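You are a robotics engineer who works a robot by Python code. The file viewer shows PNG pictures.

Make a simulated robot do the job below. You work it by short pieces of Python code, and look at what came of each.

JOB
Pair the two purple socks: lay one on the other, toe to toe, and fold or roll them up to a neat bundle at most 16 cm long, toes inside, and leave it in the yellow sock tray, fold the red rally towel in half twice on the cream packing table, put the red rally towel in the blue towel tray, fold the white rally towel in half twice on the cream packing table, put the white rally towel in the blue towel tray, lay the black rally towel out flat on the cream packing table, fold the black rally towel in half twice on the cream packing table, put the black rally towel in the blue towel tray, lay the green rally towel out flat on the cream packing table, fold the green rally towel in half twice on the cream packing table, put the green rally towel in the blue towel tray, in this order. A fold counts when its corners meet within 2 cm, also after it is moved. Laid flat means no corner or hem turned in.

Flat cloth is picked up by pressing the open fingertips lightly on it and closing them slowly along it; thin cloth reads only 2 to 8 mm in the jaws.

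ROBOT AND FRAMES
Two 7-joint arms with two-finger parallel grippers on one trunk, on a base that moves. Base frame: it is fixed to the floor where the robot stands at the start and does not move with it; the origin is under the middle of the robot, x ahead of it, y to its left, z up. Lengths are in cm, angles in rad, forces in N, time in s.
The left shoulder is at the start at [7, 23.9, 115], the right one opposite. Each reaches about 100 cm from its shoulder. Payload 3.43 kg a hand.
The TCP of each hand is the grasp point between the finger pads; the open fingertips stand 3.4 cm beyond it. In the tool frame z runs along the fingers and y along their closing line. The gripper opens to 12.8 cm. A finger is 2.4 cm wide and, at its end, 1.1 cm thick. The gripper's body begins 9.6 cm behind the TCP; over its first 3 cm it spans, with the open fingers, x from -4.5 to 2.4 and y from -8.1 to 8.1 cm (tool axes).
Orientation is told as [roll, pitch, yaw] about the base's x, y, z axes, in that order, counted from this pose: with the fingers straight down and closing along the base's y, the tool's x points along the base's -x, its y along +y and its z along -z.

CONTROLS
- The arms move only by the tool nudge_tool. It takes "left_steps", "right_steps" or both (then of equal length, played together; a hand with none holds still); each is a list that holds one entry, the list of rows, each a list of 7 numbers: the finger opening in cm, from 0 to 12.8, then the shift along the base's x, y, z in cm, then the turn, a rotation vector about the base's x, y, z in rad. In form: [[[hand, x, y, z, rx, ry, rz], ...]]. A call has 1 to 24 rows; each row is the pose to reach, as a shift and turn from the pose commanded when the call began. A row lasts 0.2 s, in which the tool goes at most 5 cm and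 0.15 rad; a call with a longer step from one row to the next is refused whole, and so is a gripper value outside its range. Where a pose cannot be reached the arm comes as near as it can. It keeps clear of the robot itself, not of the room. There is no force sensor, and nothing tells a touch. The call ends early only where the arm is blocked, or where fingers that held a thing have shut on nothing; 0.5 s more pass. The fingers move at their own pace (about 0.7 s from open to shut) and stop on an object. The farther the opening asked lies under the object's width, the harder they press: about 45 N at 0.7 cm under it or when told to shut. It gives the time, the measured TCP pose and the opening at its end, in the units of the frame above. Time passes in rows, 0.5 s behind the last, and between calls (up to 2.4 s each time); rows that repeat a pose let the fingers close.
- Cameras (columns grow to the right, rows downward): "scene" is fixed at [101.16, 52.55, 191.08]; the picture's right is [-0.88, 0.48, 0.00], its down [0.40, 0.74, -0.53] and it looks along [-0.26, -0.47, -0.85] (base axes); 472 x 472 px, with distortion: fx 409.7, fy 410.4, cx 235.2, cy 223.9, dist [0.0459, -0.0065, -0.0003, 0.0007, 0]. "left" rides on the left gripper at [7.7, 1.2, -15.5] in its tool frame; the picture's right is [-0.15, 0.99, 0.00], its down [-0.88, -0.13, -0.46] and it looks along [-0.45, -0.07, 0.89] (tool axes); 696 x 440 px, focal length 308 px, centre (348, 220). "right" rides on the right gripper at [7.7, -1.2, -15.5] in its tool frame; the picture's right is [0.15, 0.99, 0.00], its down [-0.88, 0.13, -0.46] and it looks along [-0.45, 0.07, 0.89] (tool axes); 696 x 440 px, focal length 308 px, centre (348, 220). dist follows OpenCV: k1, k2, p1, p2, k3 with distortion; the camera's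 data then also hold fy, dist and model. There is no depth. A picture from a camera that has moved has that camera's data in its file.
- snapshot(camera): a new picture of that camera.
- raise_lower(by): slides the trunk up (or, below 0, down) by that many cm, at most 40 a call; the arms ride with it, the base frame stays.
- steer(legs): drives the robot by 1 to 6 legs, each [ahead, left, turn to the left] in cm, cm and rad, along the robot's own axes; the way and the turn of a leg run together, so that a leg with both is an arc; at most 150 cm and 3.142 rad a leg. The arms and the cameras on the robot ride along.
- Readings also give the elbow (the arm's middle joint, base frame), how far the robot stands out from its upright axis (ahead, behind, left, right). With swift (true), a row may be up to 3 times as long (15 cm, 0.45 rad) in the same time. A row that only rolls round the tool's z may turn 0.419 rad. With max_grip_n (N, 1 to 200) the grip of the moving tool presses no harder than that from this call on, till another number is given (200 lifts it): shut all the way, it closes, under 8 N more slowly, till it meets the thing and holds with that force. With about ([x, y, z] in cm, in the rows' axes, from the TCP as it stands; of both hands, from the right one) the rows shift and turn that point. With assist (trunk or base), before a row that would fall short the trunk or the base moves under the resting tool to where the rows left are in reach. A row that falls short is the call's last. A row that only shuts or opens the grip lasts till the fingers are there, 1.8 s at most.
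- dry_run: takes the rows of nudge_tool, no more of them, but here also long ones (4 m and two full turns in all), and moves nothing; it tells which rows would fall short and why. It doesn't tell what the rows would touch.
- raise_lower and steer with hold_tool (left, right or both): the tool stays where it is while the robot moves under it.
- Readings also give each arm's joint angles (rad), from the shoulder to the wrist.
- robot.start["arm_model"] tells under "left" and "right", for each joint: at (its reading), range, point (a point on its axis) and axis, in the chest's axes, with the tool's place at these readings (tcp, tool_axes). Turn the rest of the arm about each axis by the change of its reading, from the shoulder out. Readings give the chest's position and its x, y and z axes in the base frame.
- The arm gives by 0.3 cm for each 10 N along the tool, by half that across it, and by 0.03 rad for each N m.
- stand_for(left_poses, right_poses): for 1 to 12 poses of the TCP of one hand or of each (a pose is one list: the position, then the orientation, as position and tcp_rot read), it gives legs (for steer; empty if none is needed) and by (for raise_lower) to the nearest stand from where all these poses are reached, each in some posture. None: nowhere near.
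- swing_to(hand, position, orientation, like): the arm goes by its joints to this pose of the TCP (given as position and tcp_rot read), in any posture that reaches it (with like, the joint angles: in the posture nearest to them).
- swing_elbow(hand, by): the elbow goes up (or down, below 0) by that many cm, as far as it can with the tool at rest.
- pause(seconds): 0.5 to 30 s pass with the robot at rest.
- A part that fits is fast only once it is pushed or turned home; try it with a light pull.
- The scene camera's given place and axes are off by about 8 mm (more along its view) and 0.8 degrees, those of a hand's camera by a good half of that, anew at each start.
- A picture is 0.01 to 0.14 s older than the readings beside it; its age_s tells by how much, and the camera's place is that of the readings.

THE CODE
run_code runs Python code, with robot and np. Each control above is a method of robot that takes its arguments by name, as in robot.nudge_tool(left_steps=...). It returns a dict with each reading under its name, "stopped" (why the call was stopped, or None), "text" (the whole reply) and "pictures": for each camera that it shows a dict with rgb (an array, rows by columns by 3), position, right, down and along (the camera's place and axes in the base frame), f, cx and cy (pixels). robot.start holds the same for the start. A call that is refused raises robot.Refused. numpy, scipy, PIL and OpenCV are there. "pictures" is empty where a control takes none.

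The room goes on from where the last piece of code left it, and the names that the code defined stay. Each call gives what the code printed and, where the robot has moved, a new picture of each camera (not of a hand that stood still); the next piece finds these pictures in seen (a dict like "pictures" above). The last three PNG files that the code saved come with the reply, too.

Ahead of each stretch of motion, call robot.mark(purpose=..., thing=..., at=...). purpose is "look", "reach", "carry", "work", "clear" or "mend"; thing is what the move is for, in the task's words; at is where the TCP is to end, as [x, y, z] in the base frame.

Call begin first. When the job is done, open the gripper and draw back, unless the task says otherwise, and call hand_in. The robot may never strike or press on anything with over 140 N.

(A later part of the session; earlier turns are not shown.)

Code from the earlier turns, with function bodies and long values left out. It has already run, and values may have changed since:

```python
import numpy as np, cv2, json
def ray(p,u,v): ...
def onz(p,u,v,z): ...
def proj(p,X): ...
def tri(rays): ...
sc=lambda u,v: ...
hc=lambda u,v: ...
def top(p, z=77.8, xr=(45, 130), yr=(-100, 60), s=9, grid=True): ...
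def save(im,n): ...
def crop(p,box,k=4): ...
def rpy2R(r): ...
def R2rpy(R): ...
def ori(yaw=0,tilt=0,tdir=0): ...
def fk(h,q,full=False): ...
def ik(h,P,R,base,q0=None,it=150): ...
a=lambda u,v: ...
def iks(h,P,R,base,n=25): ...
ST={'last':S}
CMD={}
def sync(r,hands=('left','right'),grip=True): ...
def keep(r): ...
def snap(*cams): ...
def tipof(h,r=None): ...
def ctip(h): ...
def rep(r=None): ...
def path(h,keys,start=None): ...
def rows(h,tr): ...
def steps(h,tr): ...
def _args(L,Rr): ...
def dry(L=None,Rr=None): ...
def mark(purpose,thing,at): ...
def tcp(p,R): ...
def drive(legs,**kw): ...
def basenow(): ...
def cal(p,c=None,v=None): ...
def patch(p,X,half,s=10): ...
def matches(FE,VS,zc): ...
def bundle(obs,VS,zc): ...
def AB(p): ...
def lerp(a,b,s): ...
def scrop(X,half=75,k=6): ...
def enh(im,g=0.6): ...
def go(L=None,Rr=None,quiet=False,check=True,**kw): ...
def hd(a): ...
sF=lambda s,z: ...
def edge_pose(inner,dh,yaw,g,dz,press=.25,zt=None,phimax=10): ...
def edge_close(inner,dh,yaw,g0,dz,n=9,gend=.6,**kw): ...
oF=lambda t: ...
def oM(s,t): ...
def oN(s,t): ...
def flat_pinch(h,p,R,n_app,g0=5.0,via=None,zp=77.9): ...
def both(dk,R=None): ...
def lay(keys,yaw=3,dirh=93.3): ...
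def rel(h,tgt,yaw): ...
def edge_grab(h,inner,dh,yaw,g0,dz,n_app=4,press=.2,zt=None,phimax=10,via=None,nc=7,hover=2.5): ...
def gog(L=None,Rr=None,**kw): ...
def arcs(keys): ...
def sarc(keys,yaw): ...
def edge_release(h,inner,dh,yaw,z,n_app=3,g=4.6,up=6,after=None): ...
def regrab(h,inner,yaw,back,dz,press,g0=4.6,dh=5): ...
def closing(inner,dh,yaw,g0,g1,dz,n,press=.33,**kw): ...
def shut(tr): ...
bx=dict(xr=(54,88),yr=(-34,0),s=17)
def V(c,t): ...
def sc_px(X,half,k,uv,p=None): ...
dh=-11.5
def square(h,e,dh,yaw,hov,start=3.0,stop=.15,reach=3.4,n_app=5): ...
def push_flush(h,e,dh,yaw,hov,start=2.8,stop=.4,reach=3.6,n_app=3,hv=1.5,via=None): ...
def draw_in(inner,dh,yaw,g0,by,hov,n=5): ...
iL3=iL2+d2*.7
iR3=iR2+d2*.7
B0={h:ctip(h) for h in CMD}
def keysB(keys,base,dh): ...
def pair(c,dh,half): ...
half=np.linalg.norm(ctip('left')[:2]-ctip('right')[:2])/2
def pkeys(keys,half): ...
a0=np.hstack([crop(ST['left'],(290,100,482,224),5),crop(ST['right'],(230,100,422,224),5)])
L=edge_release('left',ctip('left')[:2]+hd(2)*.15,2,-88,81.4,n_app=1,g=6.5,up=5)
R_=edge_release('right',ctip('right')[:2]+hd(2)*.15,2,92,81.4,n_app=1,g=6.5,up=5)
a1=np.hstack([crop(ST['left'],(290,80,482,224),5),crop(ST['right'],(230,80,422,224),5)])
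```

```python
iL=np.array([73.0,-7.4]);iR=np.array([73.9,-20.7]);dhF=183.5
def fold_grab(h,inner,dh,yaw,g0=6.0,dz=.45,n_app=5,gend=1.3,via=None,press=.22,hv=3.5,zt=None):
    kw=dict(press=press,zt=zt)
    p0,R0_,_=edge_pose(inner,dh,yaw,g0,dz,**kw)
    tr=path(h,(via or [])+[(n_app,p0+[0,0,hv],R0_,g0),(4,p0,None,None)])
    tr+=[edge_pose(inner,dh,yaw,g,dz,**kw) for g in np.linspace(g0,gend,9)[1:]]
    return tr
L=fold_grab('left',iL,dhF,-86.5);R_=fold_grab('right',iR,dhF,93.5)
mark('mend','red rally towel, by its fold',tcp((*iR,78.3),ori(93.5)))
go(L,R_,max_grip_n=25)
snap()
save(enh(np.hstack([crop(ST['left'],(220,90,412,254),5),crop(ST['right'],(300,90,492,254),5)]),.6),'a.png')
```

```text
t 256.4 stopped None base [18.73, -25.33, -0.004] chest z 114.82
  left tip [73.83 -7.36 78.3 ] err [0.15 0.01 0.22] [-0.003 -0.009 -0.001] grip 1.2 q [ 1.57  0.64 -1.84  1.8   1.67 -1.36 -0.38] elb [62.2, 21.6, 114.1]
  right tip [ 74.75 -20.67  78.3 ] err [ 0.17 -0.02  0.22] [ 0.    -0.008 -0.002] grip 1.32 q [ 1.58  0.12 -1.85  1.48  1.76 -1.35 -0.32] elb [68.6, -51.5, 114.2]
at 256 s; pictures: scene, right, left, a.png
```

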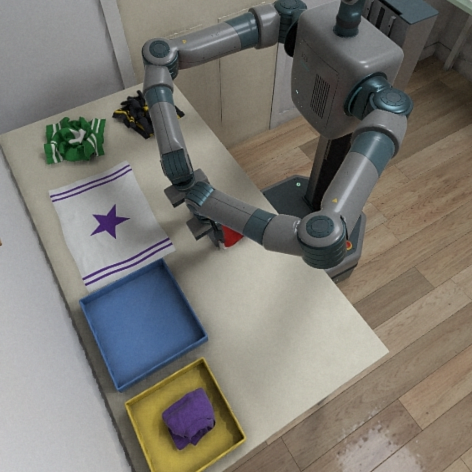

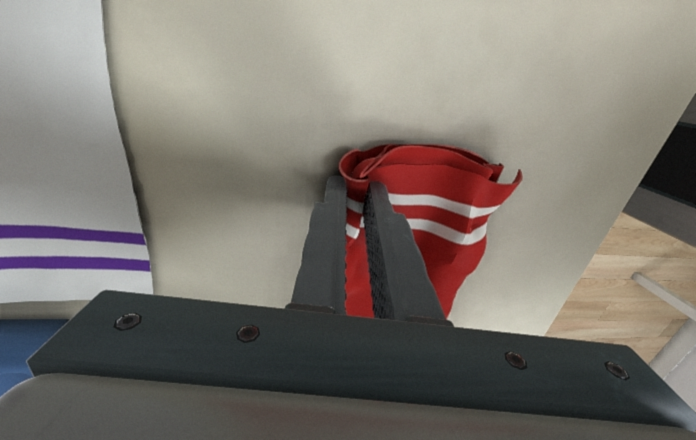

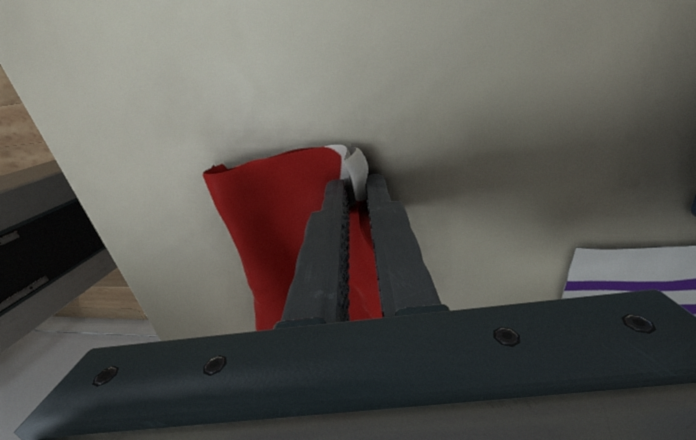

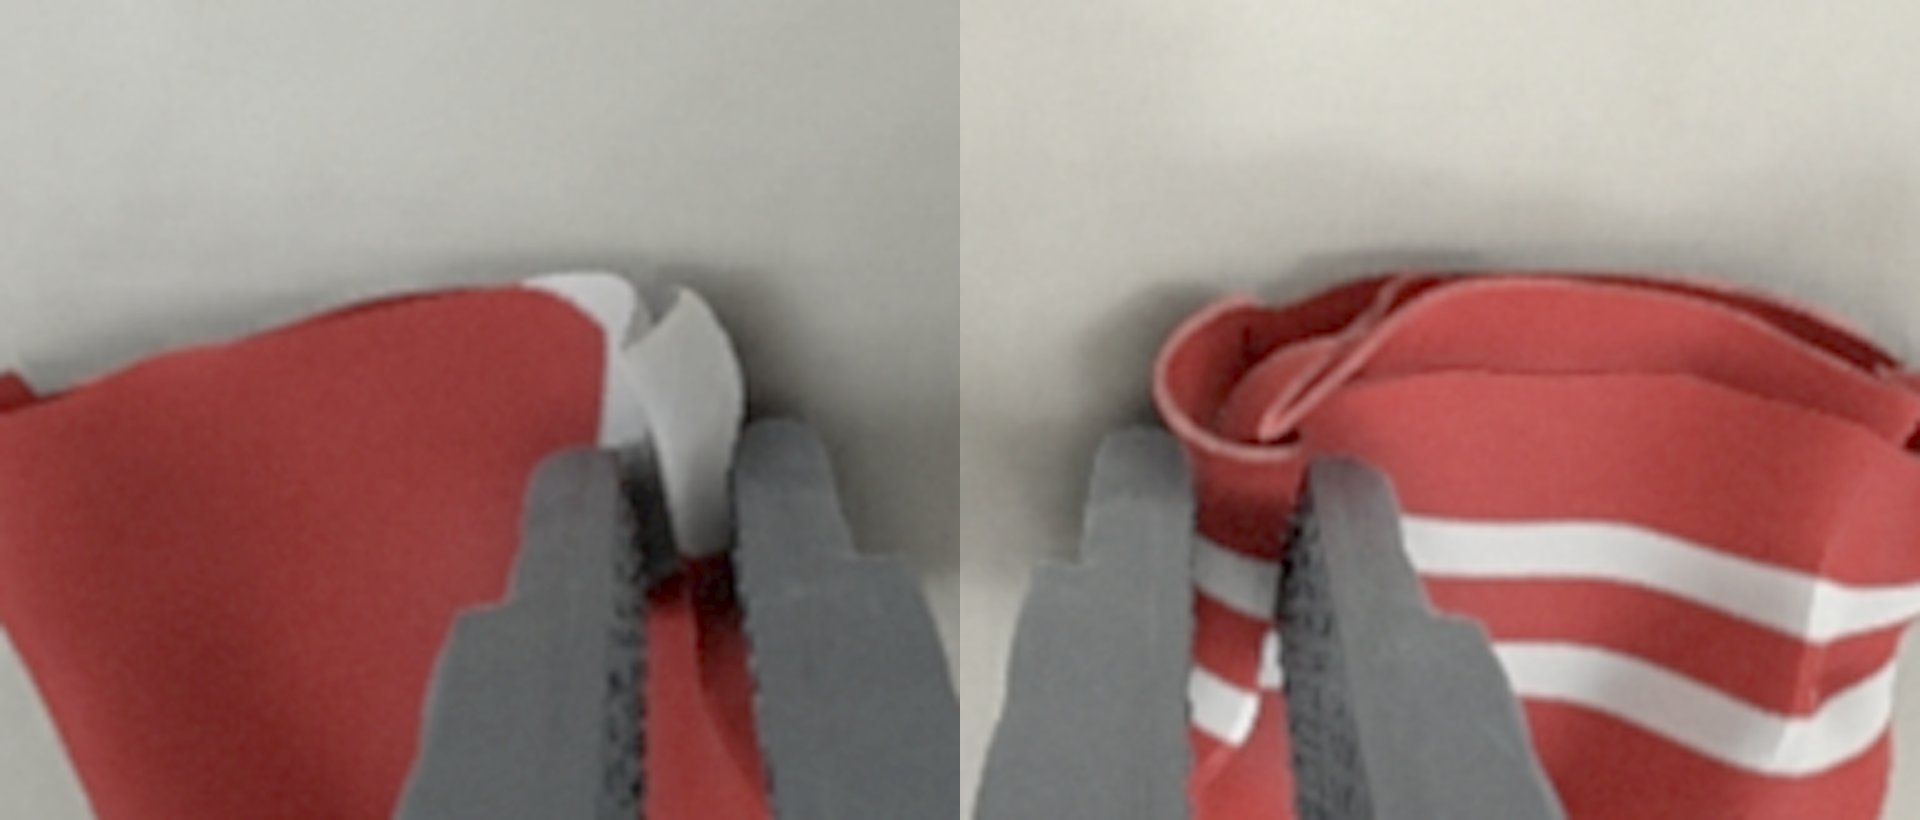

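```python
def soft_shut(hs=('left','right'),n=5,up=.3):
    tr={h:path(h,[(1,ctip(h)+[0,0,up],None,None),(1,None,None,0.0),(1,None,None,0.0)]) for h in hs}
    try: go(tr.get('left'),tr.get('right'),max_grip_n=n)
    except RuntimeError as e:
        if 'held thing left' not in str(e): raise
        sync(ST['last'],grip=False);print('(drop detector)')
soft_shut()
B0={h:ctip(h) for h in CMD}
L,R_=keysB([(4,-1,83.5),(5,-2.5,91.5)],B0,3.5)
go(L,R_)
snap()
save(enh(np.hstack([crop(ST['left'],(290,90,410,210),8),crop(ST['right'],(310,90,430,210),8)]),.6),'a.png')
save(enh(scrop((71,-15,85),40,11)),'b.png')
```

```text
t 258.0 stopped None base [18.73, -25.32, -0.004] chest z 114.82
  left tip [73.64 -7.36 78.38] err [-0.01  0.01 -0.  ] [-0.005  0.001 -0.001] grip 0.6 q [ 1.57  0.64 -1.84  1.8   1.68 -1.37 -0.38] elb [62.2, 21.6, 114.1]
  right tip [ 74.54 -20.66  78.36] err [-0.01  0.   -0.02] [-0.     0.001 -0.002] grip 1.11 q [ 1.59  0.12 -1.86  1.48  1.78 -1.34 -0.32] elb [68.6, -51.3, 114.6]
t 260.4 stopped None base [18.73, -25.32, -0.004] chest z 114.82
  left tip [71.14 -7.5  91.38] err [ 0.02  0.02 -0.12] [-0.003  0.009 -0.003] grip 0.51 q [ 1.8   0.72 -1.76  2.06  1.71 -1.46 -0.18] elb [59.7, 24.2, 122.0]
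  right tip [ 72.04 -20.79  91.41] err [-0.01  0.02 -0.09] [ 0.     0.    -0.004] grip 1.17 q [ 1.82  0.18 -1.77  1.77  1.78 -1.37 -0.09] elb [67.3, -53.9, 124.6]
at 261 s; pictures: scene, right, left, a.png, b.png
```

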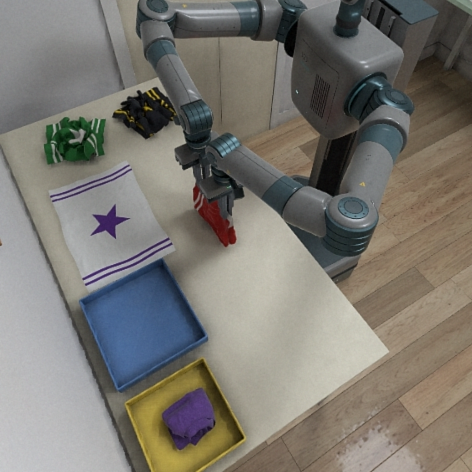

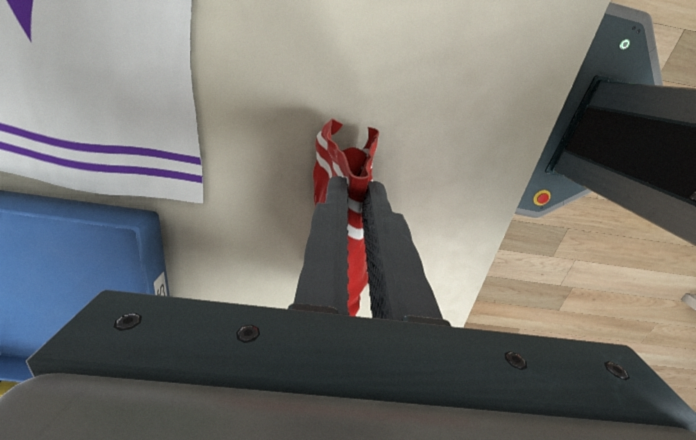

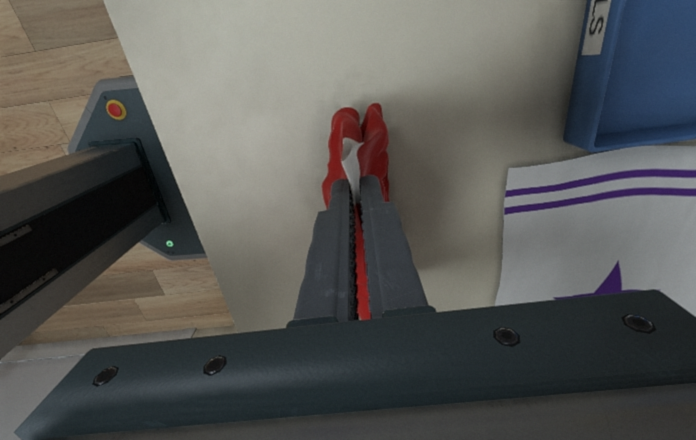

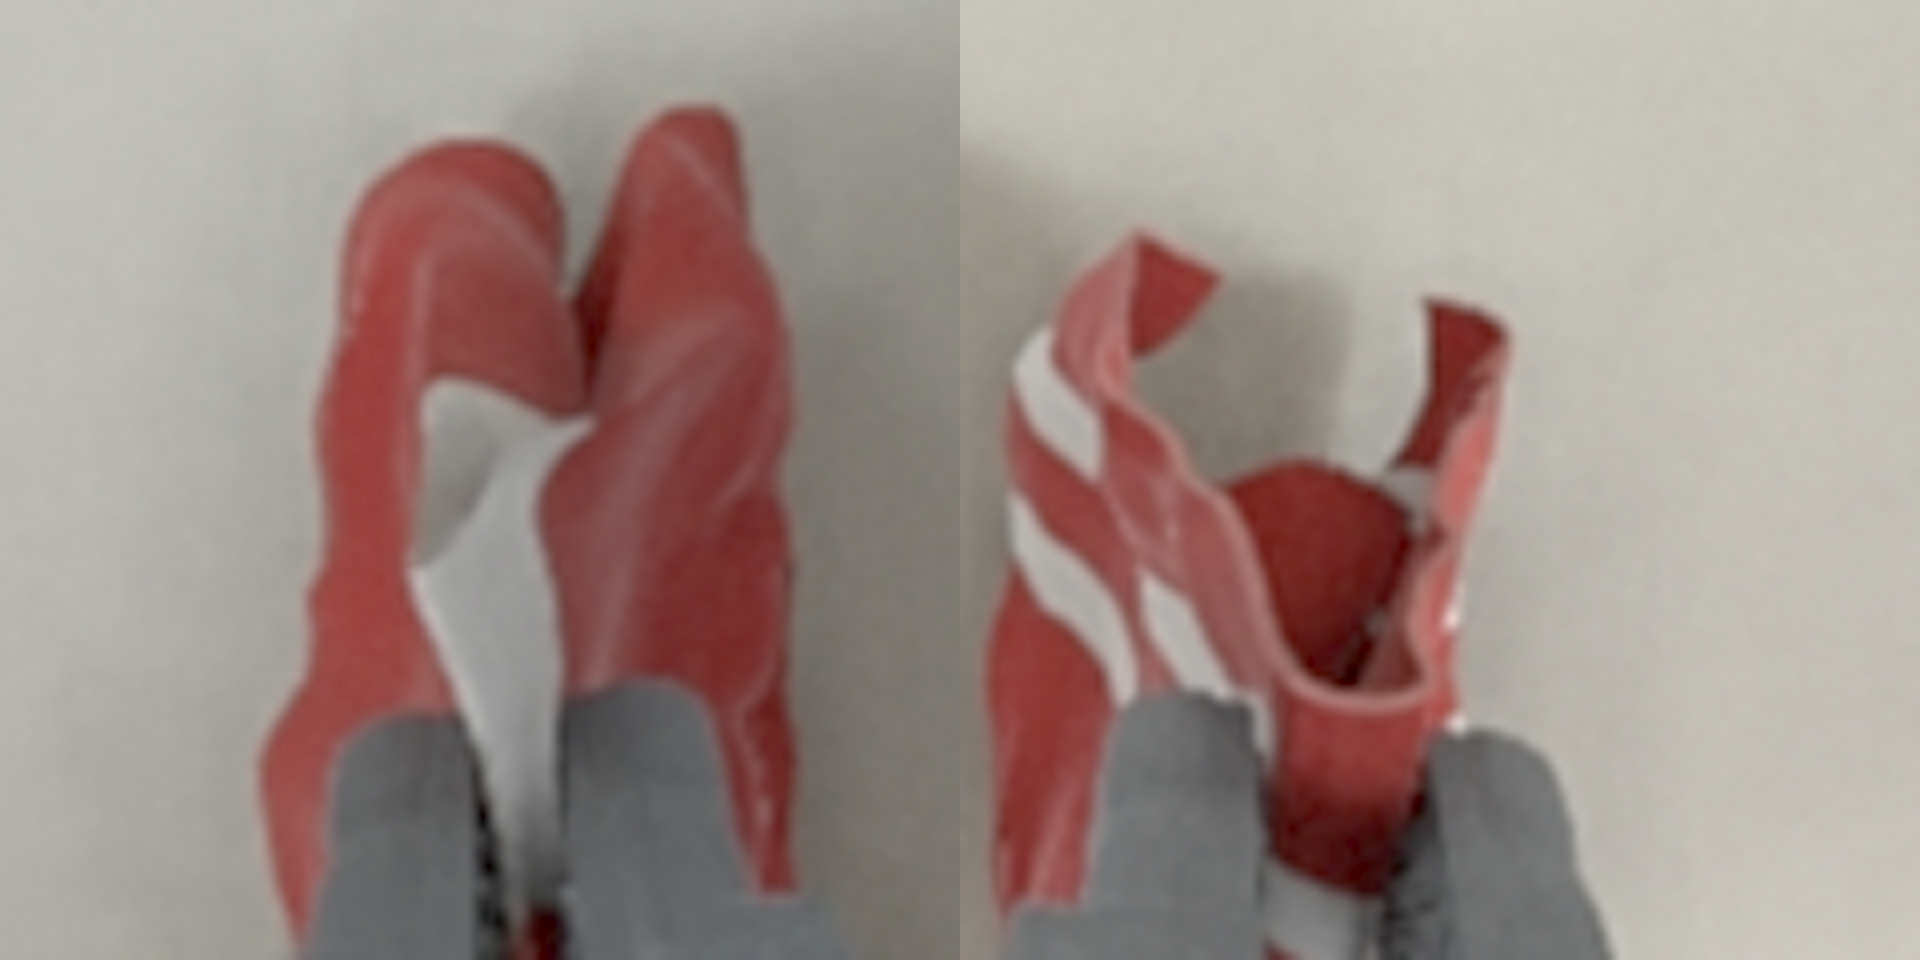

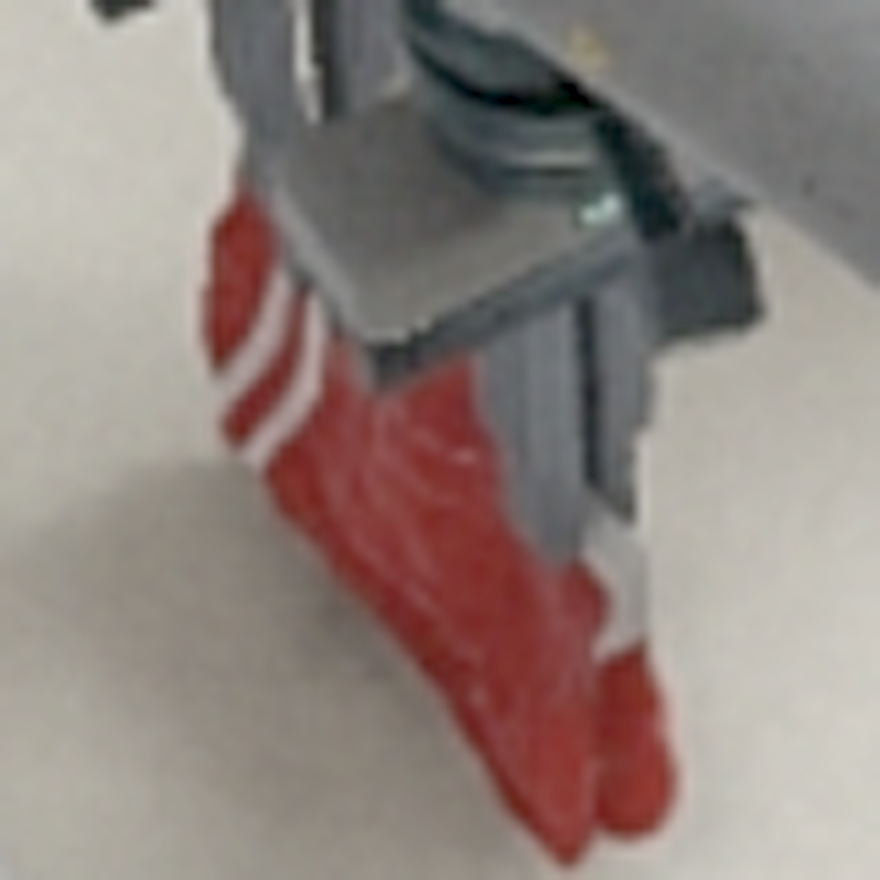

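```python
half=np.linalg.norm(ctip('left')[:2]-ctip('right')[:2])/2
L,R_=pkeys([(4,(81,-13.8),91.2,3.5,0),(2,(81.3,-13.8),89.6,3.5,0),(3,(78.3,-14),87.6,3.5,6),(4,(73.5,-14.3),83.6,3.5,16),(4,(69.8,-14.5),80.3,3.5,24)],half)
go(L,R_,quiet=True);snap('left','right')
a0=np.hstack([crop(ST['left'],(310,100,502,224),5),crop(ST['right'],(210,100,402,224),5)])
def fold_release(h,dh,yaw,up=6,g=3.0):
    p=ctip(h);d=np.r_[hd(dh),0]
    return path(h,[(3,p+[0,0,.45],None,g),(4,p-d*2.2+[0,0,4.5],None,g+.6),(3,p+d*1+[0,0,up+1],ori(yaw),5)])
L=fold_release('left',3.5,-86.5);R_=fold_release('right',3.5,93.5)
go(L,R_);snap()
a1=np.hstack([crop(ST['left'],(310,80,502,224),5),crop(ST['right'],(210,80,402,224),5)])
save(enh(np.vstack([a0,a1]),.6),'a.png')
save(enh(np.hstack([top(cal(ST[c]),78.9,**bx) for c in ('scene','left','right')])),'b.png')
```

```text
t 268.0 stopped None base [18.74, -25.32, -0.004] chest z 114.84
  left tip [70.39 -7.8  87.22] err [ 0.02  0.01 -0.08] [-0.007  0.005 -0.001] grip 5.01 q [ 1.74  0.71 -1.8   2.1   1.62 -1.4  -0.14] elb [60.1, 24.2, 119.9]
  right tip [ 71.11 -21.09  87.27] err [-0.09 -0.02 -0.03] [0.005 0.004 0.   ] grip 5.01 q [ 1.77  0.18 -1.82  1.81  1.71 -1.31 -0.05] elb [67.7, -54.1, 122.5]
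at 268 s; pictures: scene, right, left, a.png, b.png
```

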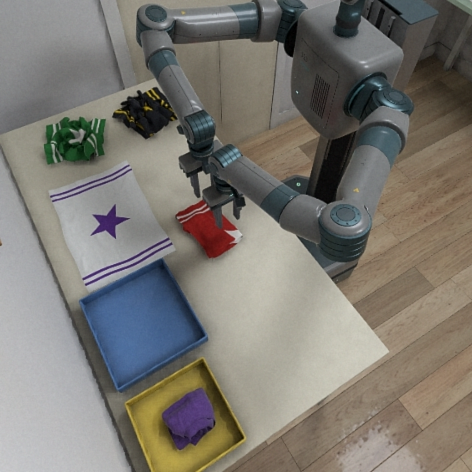

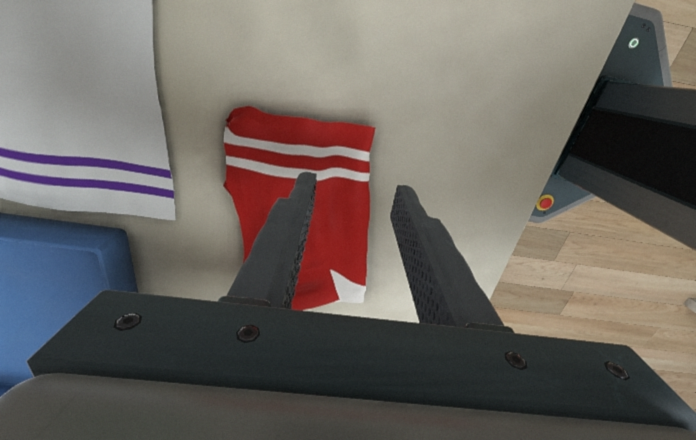

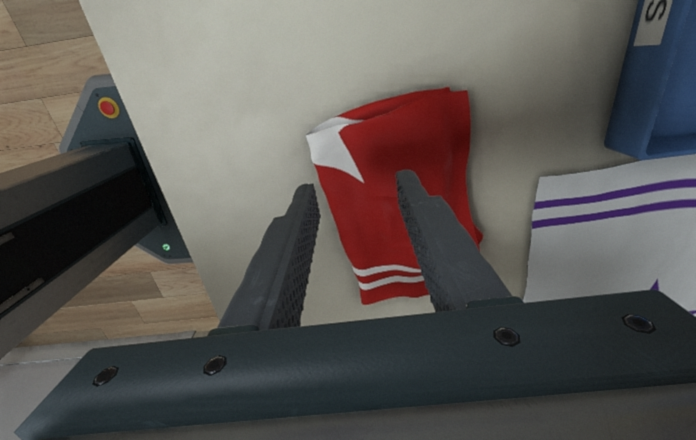

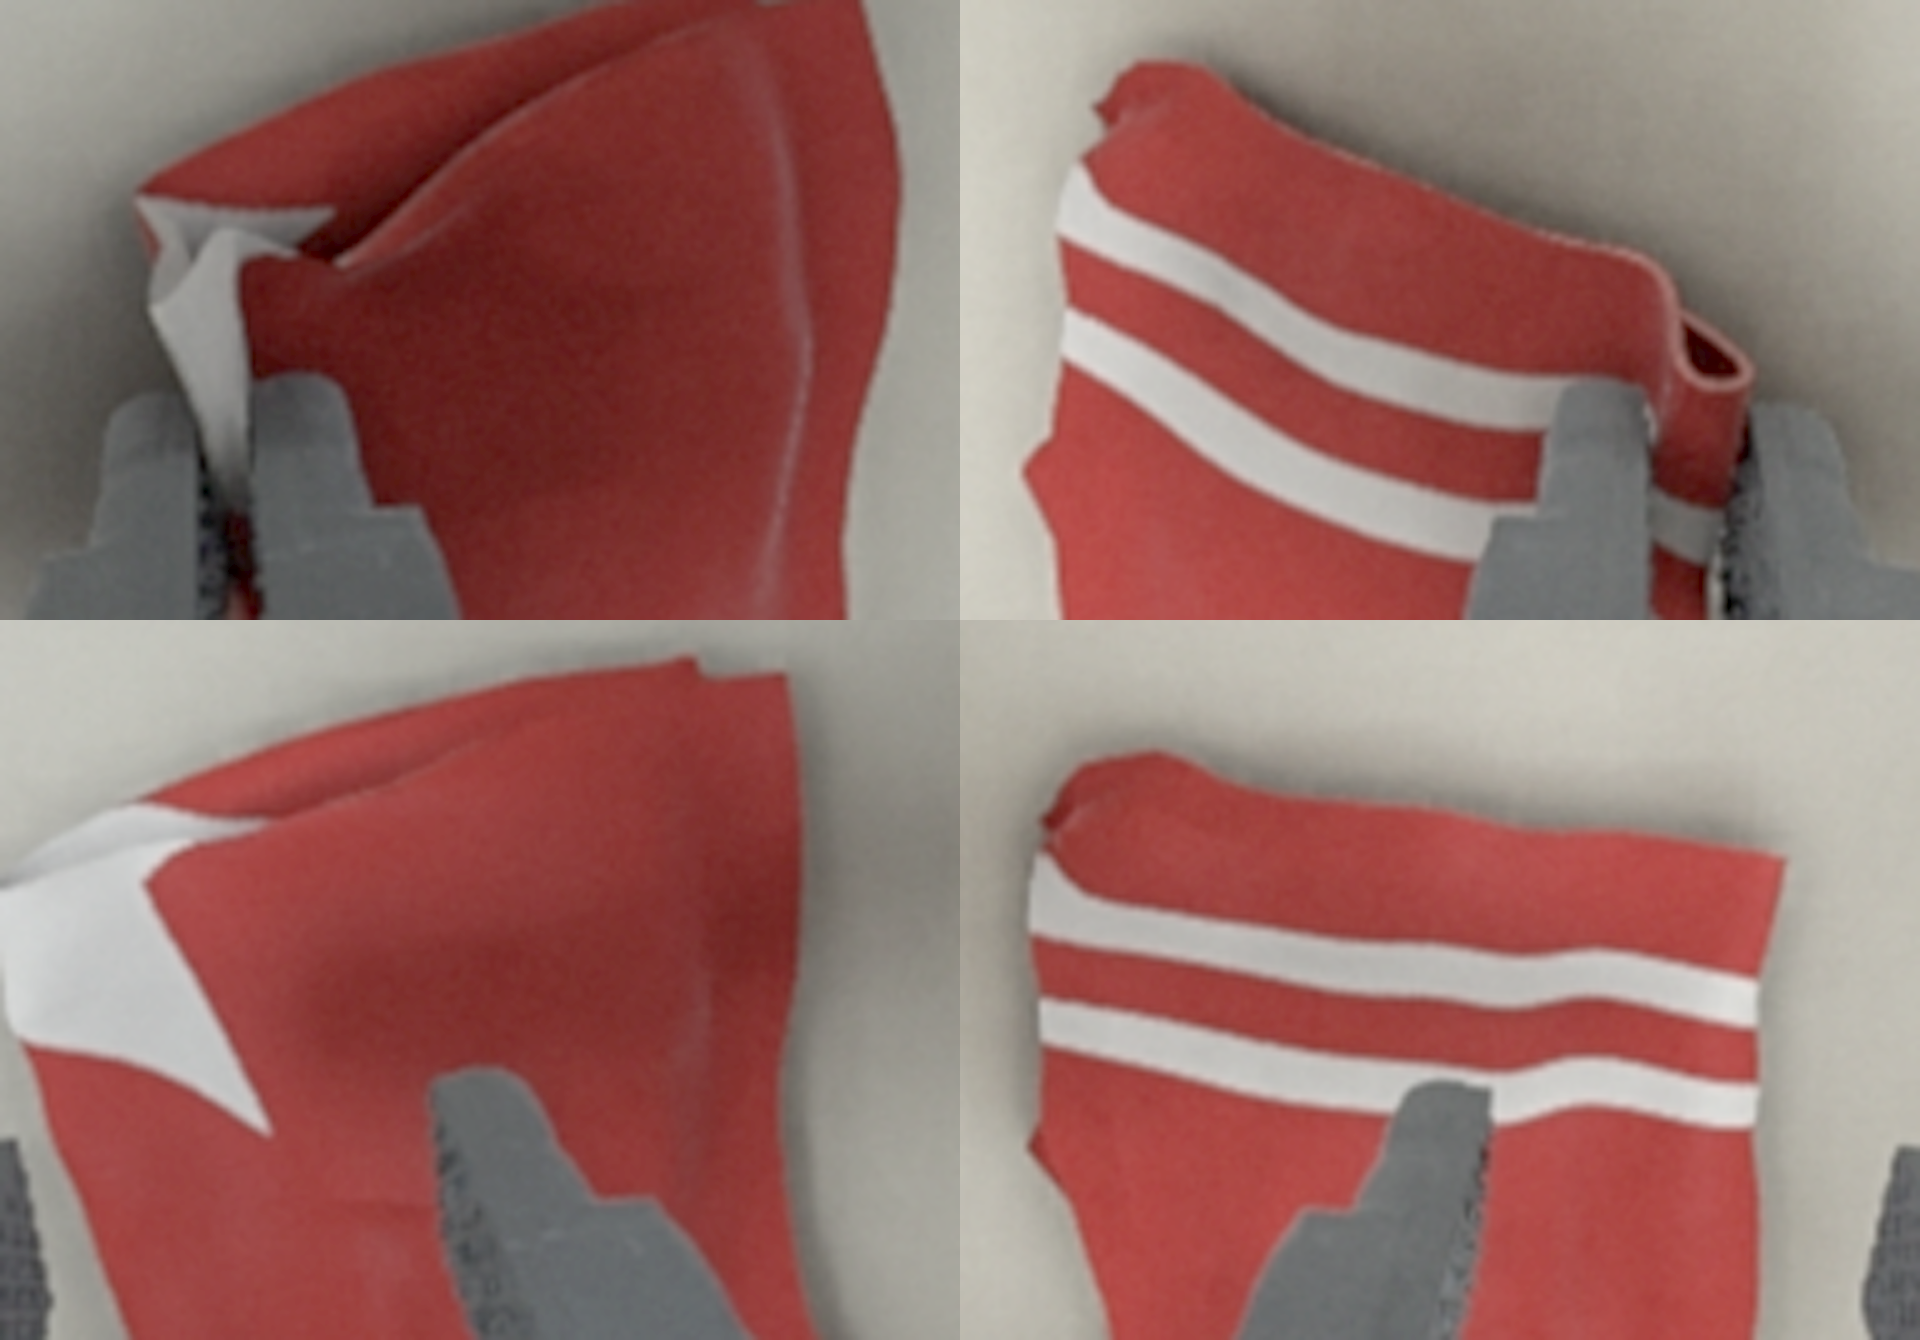

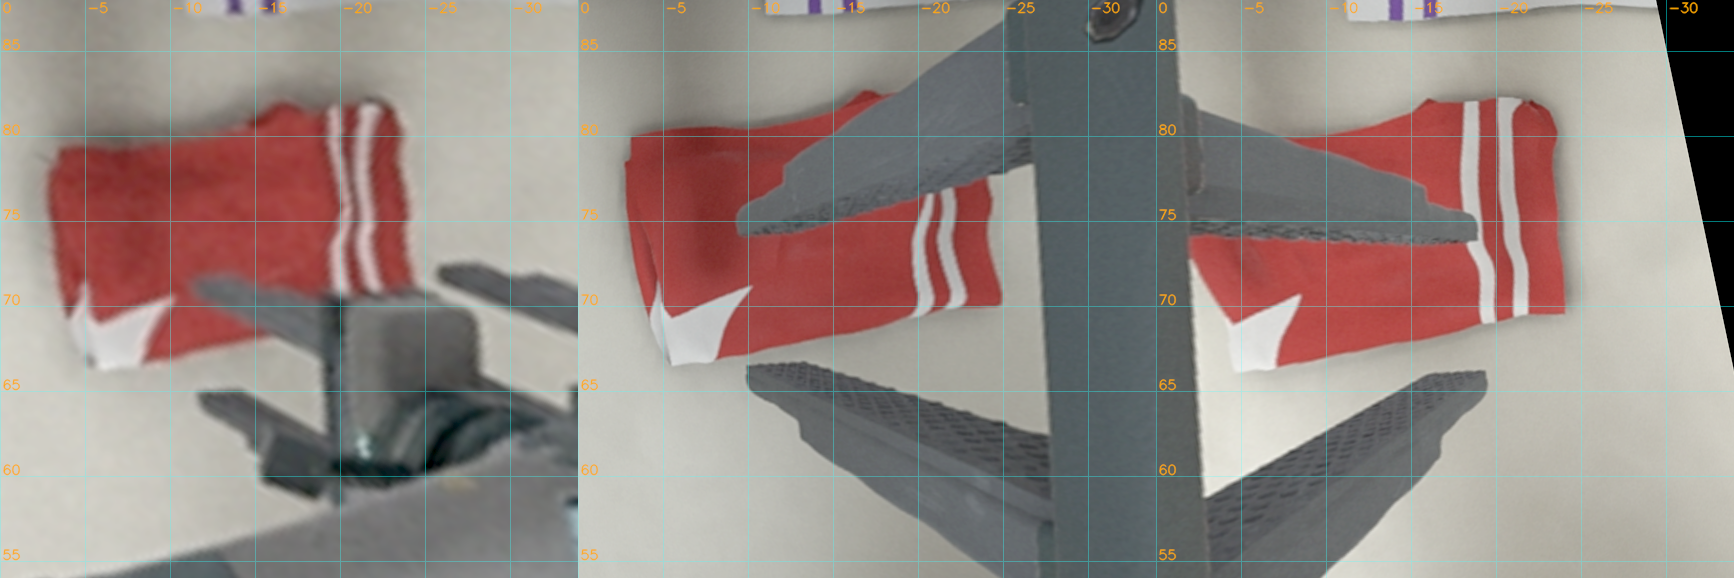

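```python
Rl=ori(90,60,90)
R_=path('right',[(10,(79,-20.5,82.6),Rl,8.0)])
mark('look','red rally towel corners',tcp(R_[-1][0],Rl))
go(None,R_)
snap('right')
p=cal(ST['right']);u_,v_=proj(p,(78,-23,79));print(u_,v_)
save(enh(crop(ST['right'],(int(u_)-130,int(v_)-60,int(u_)+150,int(v_)+60),6),.6),'a.png')
```

```text
t 271.4 stopped None base [18.73, -25.32, -0.004] chest z 114.85
  left tip [70.41 -7.84 87.19] err [ 0.03 -0.03 -0.11] [-0.005  0.002 -0.001] grip 5.01 q [ 1.74  0.71 -1.8   2.1   1.62 -1.4  -0.14] elb [60.1, 24.2, 119.9]
  right tip [ 79.01 -20.46  82.55] err [ 0.01  0.03 -0.06] [0.005 0.001 0.001] grip 8.01 q [ 1.14  0.61 -1.43  1.68  1.99 -0.66 -0.94] elb [59.3, -71.39, 99.9]
380.1312212325982 127.98998285617381
at 271 s; pictures: scene, right, a.png
```

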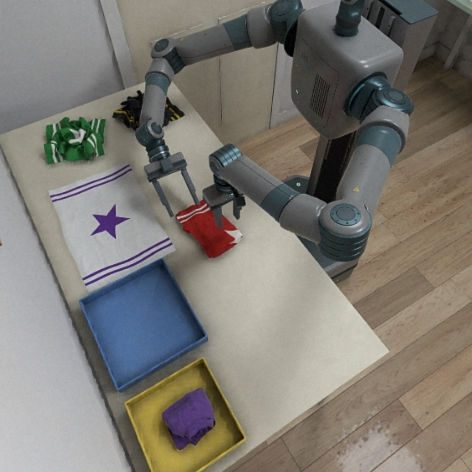

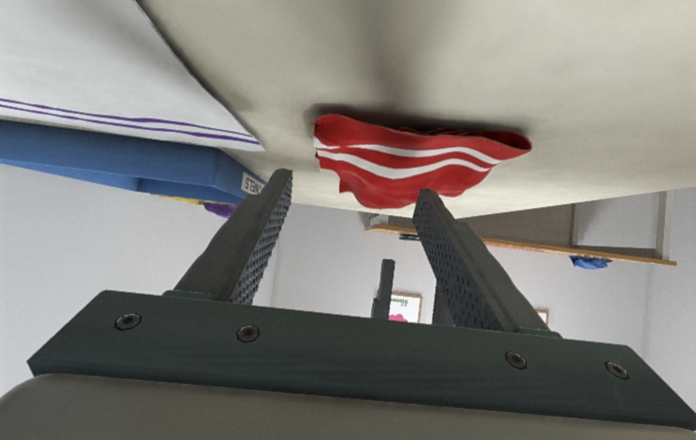

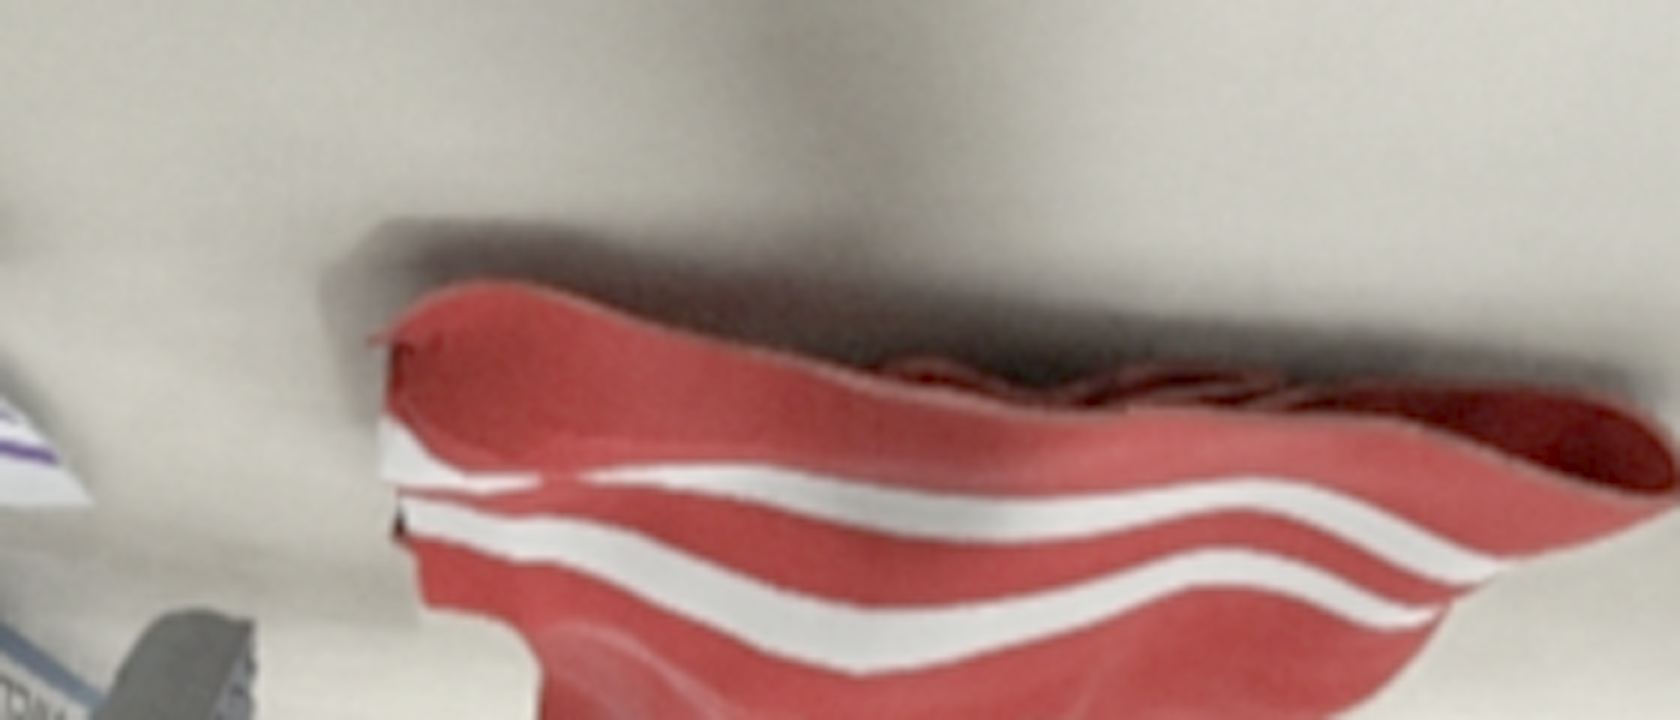

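```python
import inspect
snap('scene','left','right')
from PIL import Image
Image.fromarray(ST['scene']['rgb']).resize((944,944),Image.LANCZOS).save('s.png')
Image.fromarray(ST['left']['rgb']).resize((1392,880),Image.LANCZOS).save('l.png')
Image.fromarray(ST['right']['rgb']).resize((1392,880),Image.LANCZOS).save('r.png')
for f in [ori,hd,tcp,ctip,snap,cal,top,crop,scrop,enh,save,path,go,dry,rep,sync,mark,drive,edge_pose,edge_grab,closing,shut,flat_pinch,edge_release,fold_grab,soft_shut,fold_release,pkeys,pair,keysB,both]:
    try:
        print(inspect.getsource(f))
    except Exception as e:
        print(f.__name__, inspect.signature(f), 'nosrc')
```

```text
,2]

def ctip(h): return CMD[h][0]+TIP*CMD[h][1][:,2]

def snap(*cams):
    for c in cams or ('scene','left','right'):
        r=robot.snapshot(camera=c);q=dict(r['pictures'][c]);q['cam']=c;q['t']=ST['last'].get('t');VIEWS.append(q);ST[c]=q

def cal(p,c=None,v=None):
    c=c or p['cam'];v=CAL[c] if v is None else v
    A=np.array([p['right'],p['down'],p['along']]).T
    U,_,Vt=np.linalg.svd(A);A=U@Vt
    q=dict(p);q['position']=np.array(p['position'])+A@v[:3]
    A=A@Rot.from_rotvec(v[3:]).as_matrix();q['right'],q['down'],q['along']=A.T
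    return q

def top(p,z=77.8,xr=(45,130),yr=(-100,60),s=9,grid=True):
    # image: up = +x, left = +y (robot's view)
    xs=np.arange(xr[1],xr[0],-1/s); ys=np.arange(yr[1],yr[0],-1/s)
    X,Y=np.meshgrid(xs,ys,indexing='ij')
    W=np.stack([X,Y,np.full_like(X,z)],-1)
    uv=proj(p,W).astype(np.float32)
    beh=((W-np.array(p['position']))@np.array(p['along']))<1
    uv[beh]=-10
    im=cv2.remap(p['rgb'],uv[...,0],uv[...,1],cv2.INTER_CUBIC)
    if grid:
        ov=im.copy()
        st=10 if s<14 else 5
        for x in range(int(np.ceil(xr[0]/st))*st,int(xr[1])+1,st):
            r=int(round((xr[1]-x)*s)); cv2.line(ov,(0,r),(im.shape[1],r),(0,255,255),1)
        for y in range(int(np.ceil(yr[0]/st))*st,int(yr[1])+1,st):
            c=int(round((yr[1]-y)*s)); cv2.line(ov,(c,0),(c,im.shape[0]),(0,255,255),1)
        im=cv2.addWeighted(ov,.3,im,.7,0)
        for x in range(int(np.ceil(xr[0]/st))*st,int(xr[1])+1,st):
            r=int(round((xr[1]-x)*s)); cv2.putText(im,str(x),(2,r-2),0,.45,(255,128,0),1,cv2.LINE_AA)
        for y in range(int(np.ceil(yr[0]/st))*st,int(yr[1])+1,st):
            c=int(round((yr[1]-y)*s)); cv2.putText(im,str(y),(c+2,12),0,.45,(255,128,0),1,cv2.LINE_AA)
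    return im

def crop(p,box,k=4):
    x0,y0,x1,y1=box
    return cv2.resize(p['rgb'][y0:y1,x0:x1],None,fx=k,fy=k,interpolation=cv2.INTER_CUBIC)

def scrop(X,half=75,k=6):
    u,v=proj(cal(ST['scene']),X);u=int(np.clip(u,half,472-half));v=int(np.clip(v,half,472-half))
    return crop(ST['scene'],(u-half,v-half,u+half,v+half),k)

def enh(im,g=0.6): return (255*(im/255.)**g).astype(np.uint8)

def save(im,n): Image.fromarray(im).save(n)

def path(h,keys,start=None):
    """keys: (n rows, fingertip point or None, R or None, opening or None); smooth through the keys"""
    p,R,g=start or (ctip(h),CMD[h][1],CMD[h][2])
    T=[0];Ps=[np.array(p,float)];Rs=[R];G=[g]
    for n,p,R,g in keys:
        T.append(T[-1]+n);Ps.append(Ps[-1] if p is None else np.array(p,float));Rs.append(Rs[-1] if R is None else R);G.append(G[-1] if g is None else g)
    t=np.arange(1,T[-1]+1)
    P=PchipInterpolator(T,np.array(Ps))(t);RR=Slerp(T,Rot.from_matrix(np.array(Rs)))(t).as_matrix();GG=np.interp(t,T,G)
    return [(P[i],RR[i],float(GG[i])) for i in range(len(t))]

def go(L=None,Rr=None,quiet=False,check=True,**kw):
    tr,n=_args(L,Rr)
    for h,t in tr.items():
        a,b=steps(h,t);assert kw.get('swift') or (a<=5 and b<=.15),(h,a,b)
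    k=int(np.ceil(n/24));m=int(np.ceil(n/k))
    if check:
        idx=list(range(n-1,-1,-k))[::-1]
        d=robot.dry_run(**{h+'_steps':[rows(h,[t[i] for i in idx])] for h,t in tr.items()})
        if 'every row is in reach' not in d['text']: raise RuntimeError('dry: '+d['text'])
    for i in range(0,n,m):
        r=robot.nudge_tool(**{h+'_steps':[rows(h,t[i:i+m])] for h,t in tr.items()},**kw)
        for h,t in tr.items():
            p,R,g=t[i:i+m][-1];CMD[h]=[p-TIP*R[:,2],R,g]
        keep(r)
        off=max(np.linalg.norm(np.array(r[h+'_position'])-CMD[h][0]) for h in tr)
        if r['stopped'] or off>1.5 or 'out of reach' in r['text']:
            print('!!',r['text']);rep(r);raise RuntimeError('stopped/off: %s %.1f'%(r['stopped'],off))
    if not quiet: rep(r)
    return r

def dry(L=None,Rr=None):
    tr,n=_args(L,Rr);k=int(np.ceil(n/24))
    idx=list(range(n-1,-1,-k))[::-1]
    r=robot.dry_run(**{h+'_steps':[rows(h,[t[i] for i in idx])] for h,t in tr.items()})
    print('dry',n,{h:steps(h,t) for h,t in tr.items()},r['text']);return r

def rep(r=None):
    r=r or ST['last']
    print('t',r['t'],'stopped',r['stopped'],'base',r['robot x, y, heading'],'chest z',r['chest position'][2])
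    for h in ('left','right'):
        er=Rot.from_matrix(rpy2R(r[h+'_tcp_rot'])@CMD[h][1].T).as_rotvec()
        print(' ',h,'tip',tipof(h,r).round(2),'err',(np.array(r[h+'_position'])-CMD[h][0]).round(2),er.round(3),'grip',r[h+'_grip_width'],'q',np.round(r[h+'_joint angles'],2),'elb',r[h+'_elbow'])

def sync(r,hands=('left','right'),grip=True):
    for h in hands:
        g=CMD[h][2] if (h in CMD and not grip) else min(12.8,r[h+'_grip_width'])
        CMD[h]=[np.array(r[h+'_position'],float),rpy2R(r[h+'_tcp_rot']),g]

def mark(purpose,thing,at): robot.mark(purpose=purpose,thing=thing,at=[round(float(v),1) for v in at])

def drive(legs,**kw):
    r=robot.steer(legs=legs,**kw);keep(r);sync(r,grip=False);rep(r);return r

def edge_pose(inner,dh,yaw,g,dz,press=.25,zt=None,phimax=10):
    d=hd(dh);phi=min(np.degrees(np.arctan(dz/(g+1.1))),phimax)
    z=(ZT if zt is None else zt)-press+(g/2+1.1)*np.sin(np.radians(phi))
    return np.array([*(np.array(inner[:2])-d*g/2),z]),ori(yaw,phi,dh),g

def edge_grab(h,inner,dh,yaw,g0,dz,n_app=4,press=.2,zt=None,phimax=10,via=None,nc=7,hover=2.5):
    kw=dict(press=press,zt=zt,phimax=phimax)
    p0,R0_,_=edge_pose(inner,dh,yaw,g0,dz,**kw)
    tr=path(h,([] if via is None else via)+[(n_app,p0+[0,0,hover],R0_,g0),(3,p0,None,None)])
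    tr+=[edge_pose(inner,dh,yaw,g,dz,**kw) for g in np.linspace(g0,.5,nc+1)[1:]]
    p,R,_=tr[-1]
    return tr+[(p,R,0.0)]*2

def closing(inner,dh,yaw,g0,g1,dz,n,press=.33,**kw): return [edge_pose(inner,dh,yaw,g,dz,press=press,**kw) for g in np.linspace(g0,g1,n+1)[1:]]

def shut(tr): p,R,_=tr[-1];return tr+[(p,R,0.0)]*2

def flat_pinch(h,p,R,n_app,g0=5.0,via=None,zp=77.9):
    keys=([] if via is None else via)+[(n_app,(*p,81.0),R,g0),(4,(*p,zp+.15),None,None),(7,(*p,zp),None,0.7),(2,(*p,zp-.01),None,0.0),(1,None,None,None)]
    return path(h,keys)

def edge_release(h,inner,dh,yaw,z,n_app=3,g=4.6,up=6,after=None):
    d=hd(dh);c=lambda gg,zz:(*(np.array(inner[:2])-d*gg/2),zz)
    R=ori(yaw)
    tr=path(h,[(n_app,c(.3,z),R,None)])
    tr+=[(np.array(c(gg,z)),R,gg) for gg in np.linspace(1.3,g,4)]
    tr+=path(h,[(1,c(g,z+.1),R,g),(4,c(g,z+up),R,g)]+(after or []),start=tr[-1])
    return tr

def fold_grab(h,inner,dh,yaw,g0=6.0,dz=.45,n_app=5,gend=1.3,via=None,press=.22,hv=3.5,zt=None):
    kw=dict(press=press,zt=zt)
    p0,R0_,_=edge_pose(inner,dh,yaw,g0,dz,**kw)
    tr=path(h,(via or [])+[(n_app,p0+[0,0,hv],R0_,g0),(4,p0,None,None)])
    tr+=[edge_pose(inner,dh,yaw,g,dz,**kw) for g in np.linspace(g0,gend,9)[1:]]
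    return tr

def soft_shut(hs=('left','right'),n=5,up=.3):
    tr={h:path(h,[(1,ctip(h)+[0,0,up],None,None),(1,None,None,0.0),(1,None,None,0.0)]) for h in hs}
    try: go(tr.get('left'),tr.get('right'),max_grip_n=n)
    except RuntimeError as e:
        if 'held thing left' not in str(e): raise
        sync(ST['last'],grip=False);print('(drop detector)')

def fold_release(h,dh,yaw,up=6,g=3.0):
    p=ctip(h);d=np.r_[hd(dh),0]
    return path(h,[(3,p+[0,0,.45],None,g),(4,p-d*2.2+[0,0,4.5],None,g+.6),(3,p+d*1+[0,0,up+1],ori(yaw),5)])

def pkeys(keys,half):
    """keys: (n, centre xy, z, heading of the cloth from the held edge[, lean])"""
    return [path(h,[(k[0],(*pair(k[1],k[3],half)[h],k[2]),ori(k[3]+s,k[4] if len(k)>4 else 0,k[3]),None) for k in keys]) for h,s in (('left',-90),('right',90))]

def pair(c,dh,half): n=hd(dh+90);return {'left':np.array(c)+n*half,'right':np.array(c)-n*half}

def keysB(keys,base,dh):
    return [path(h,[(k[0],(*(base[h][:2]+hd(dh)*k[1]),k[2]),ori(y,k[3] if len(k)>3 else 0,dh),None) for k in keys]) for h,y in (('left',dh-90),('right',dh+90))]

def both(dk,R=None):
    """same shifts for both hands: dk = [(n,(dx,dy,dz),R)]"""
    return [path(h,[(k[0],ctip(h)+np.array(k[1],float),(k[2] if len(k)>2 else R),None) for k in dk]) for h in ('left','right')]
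at 271 s; pictures: s.png, l.png, r.png
```

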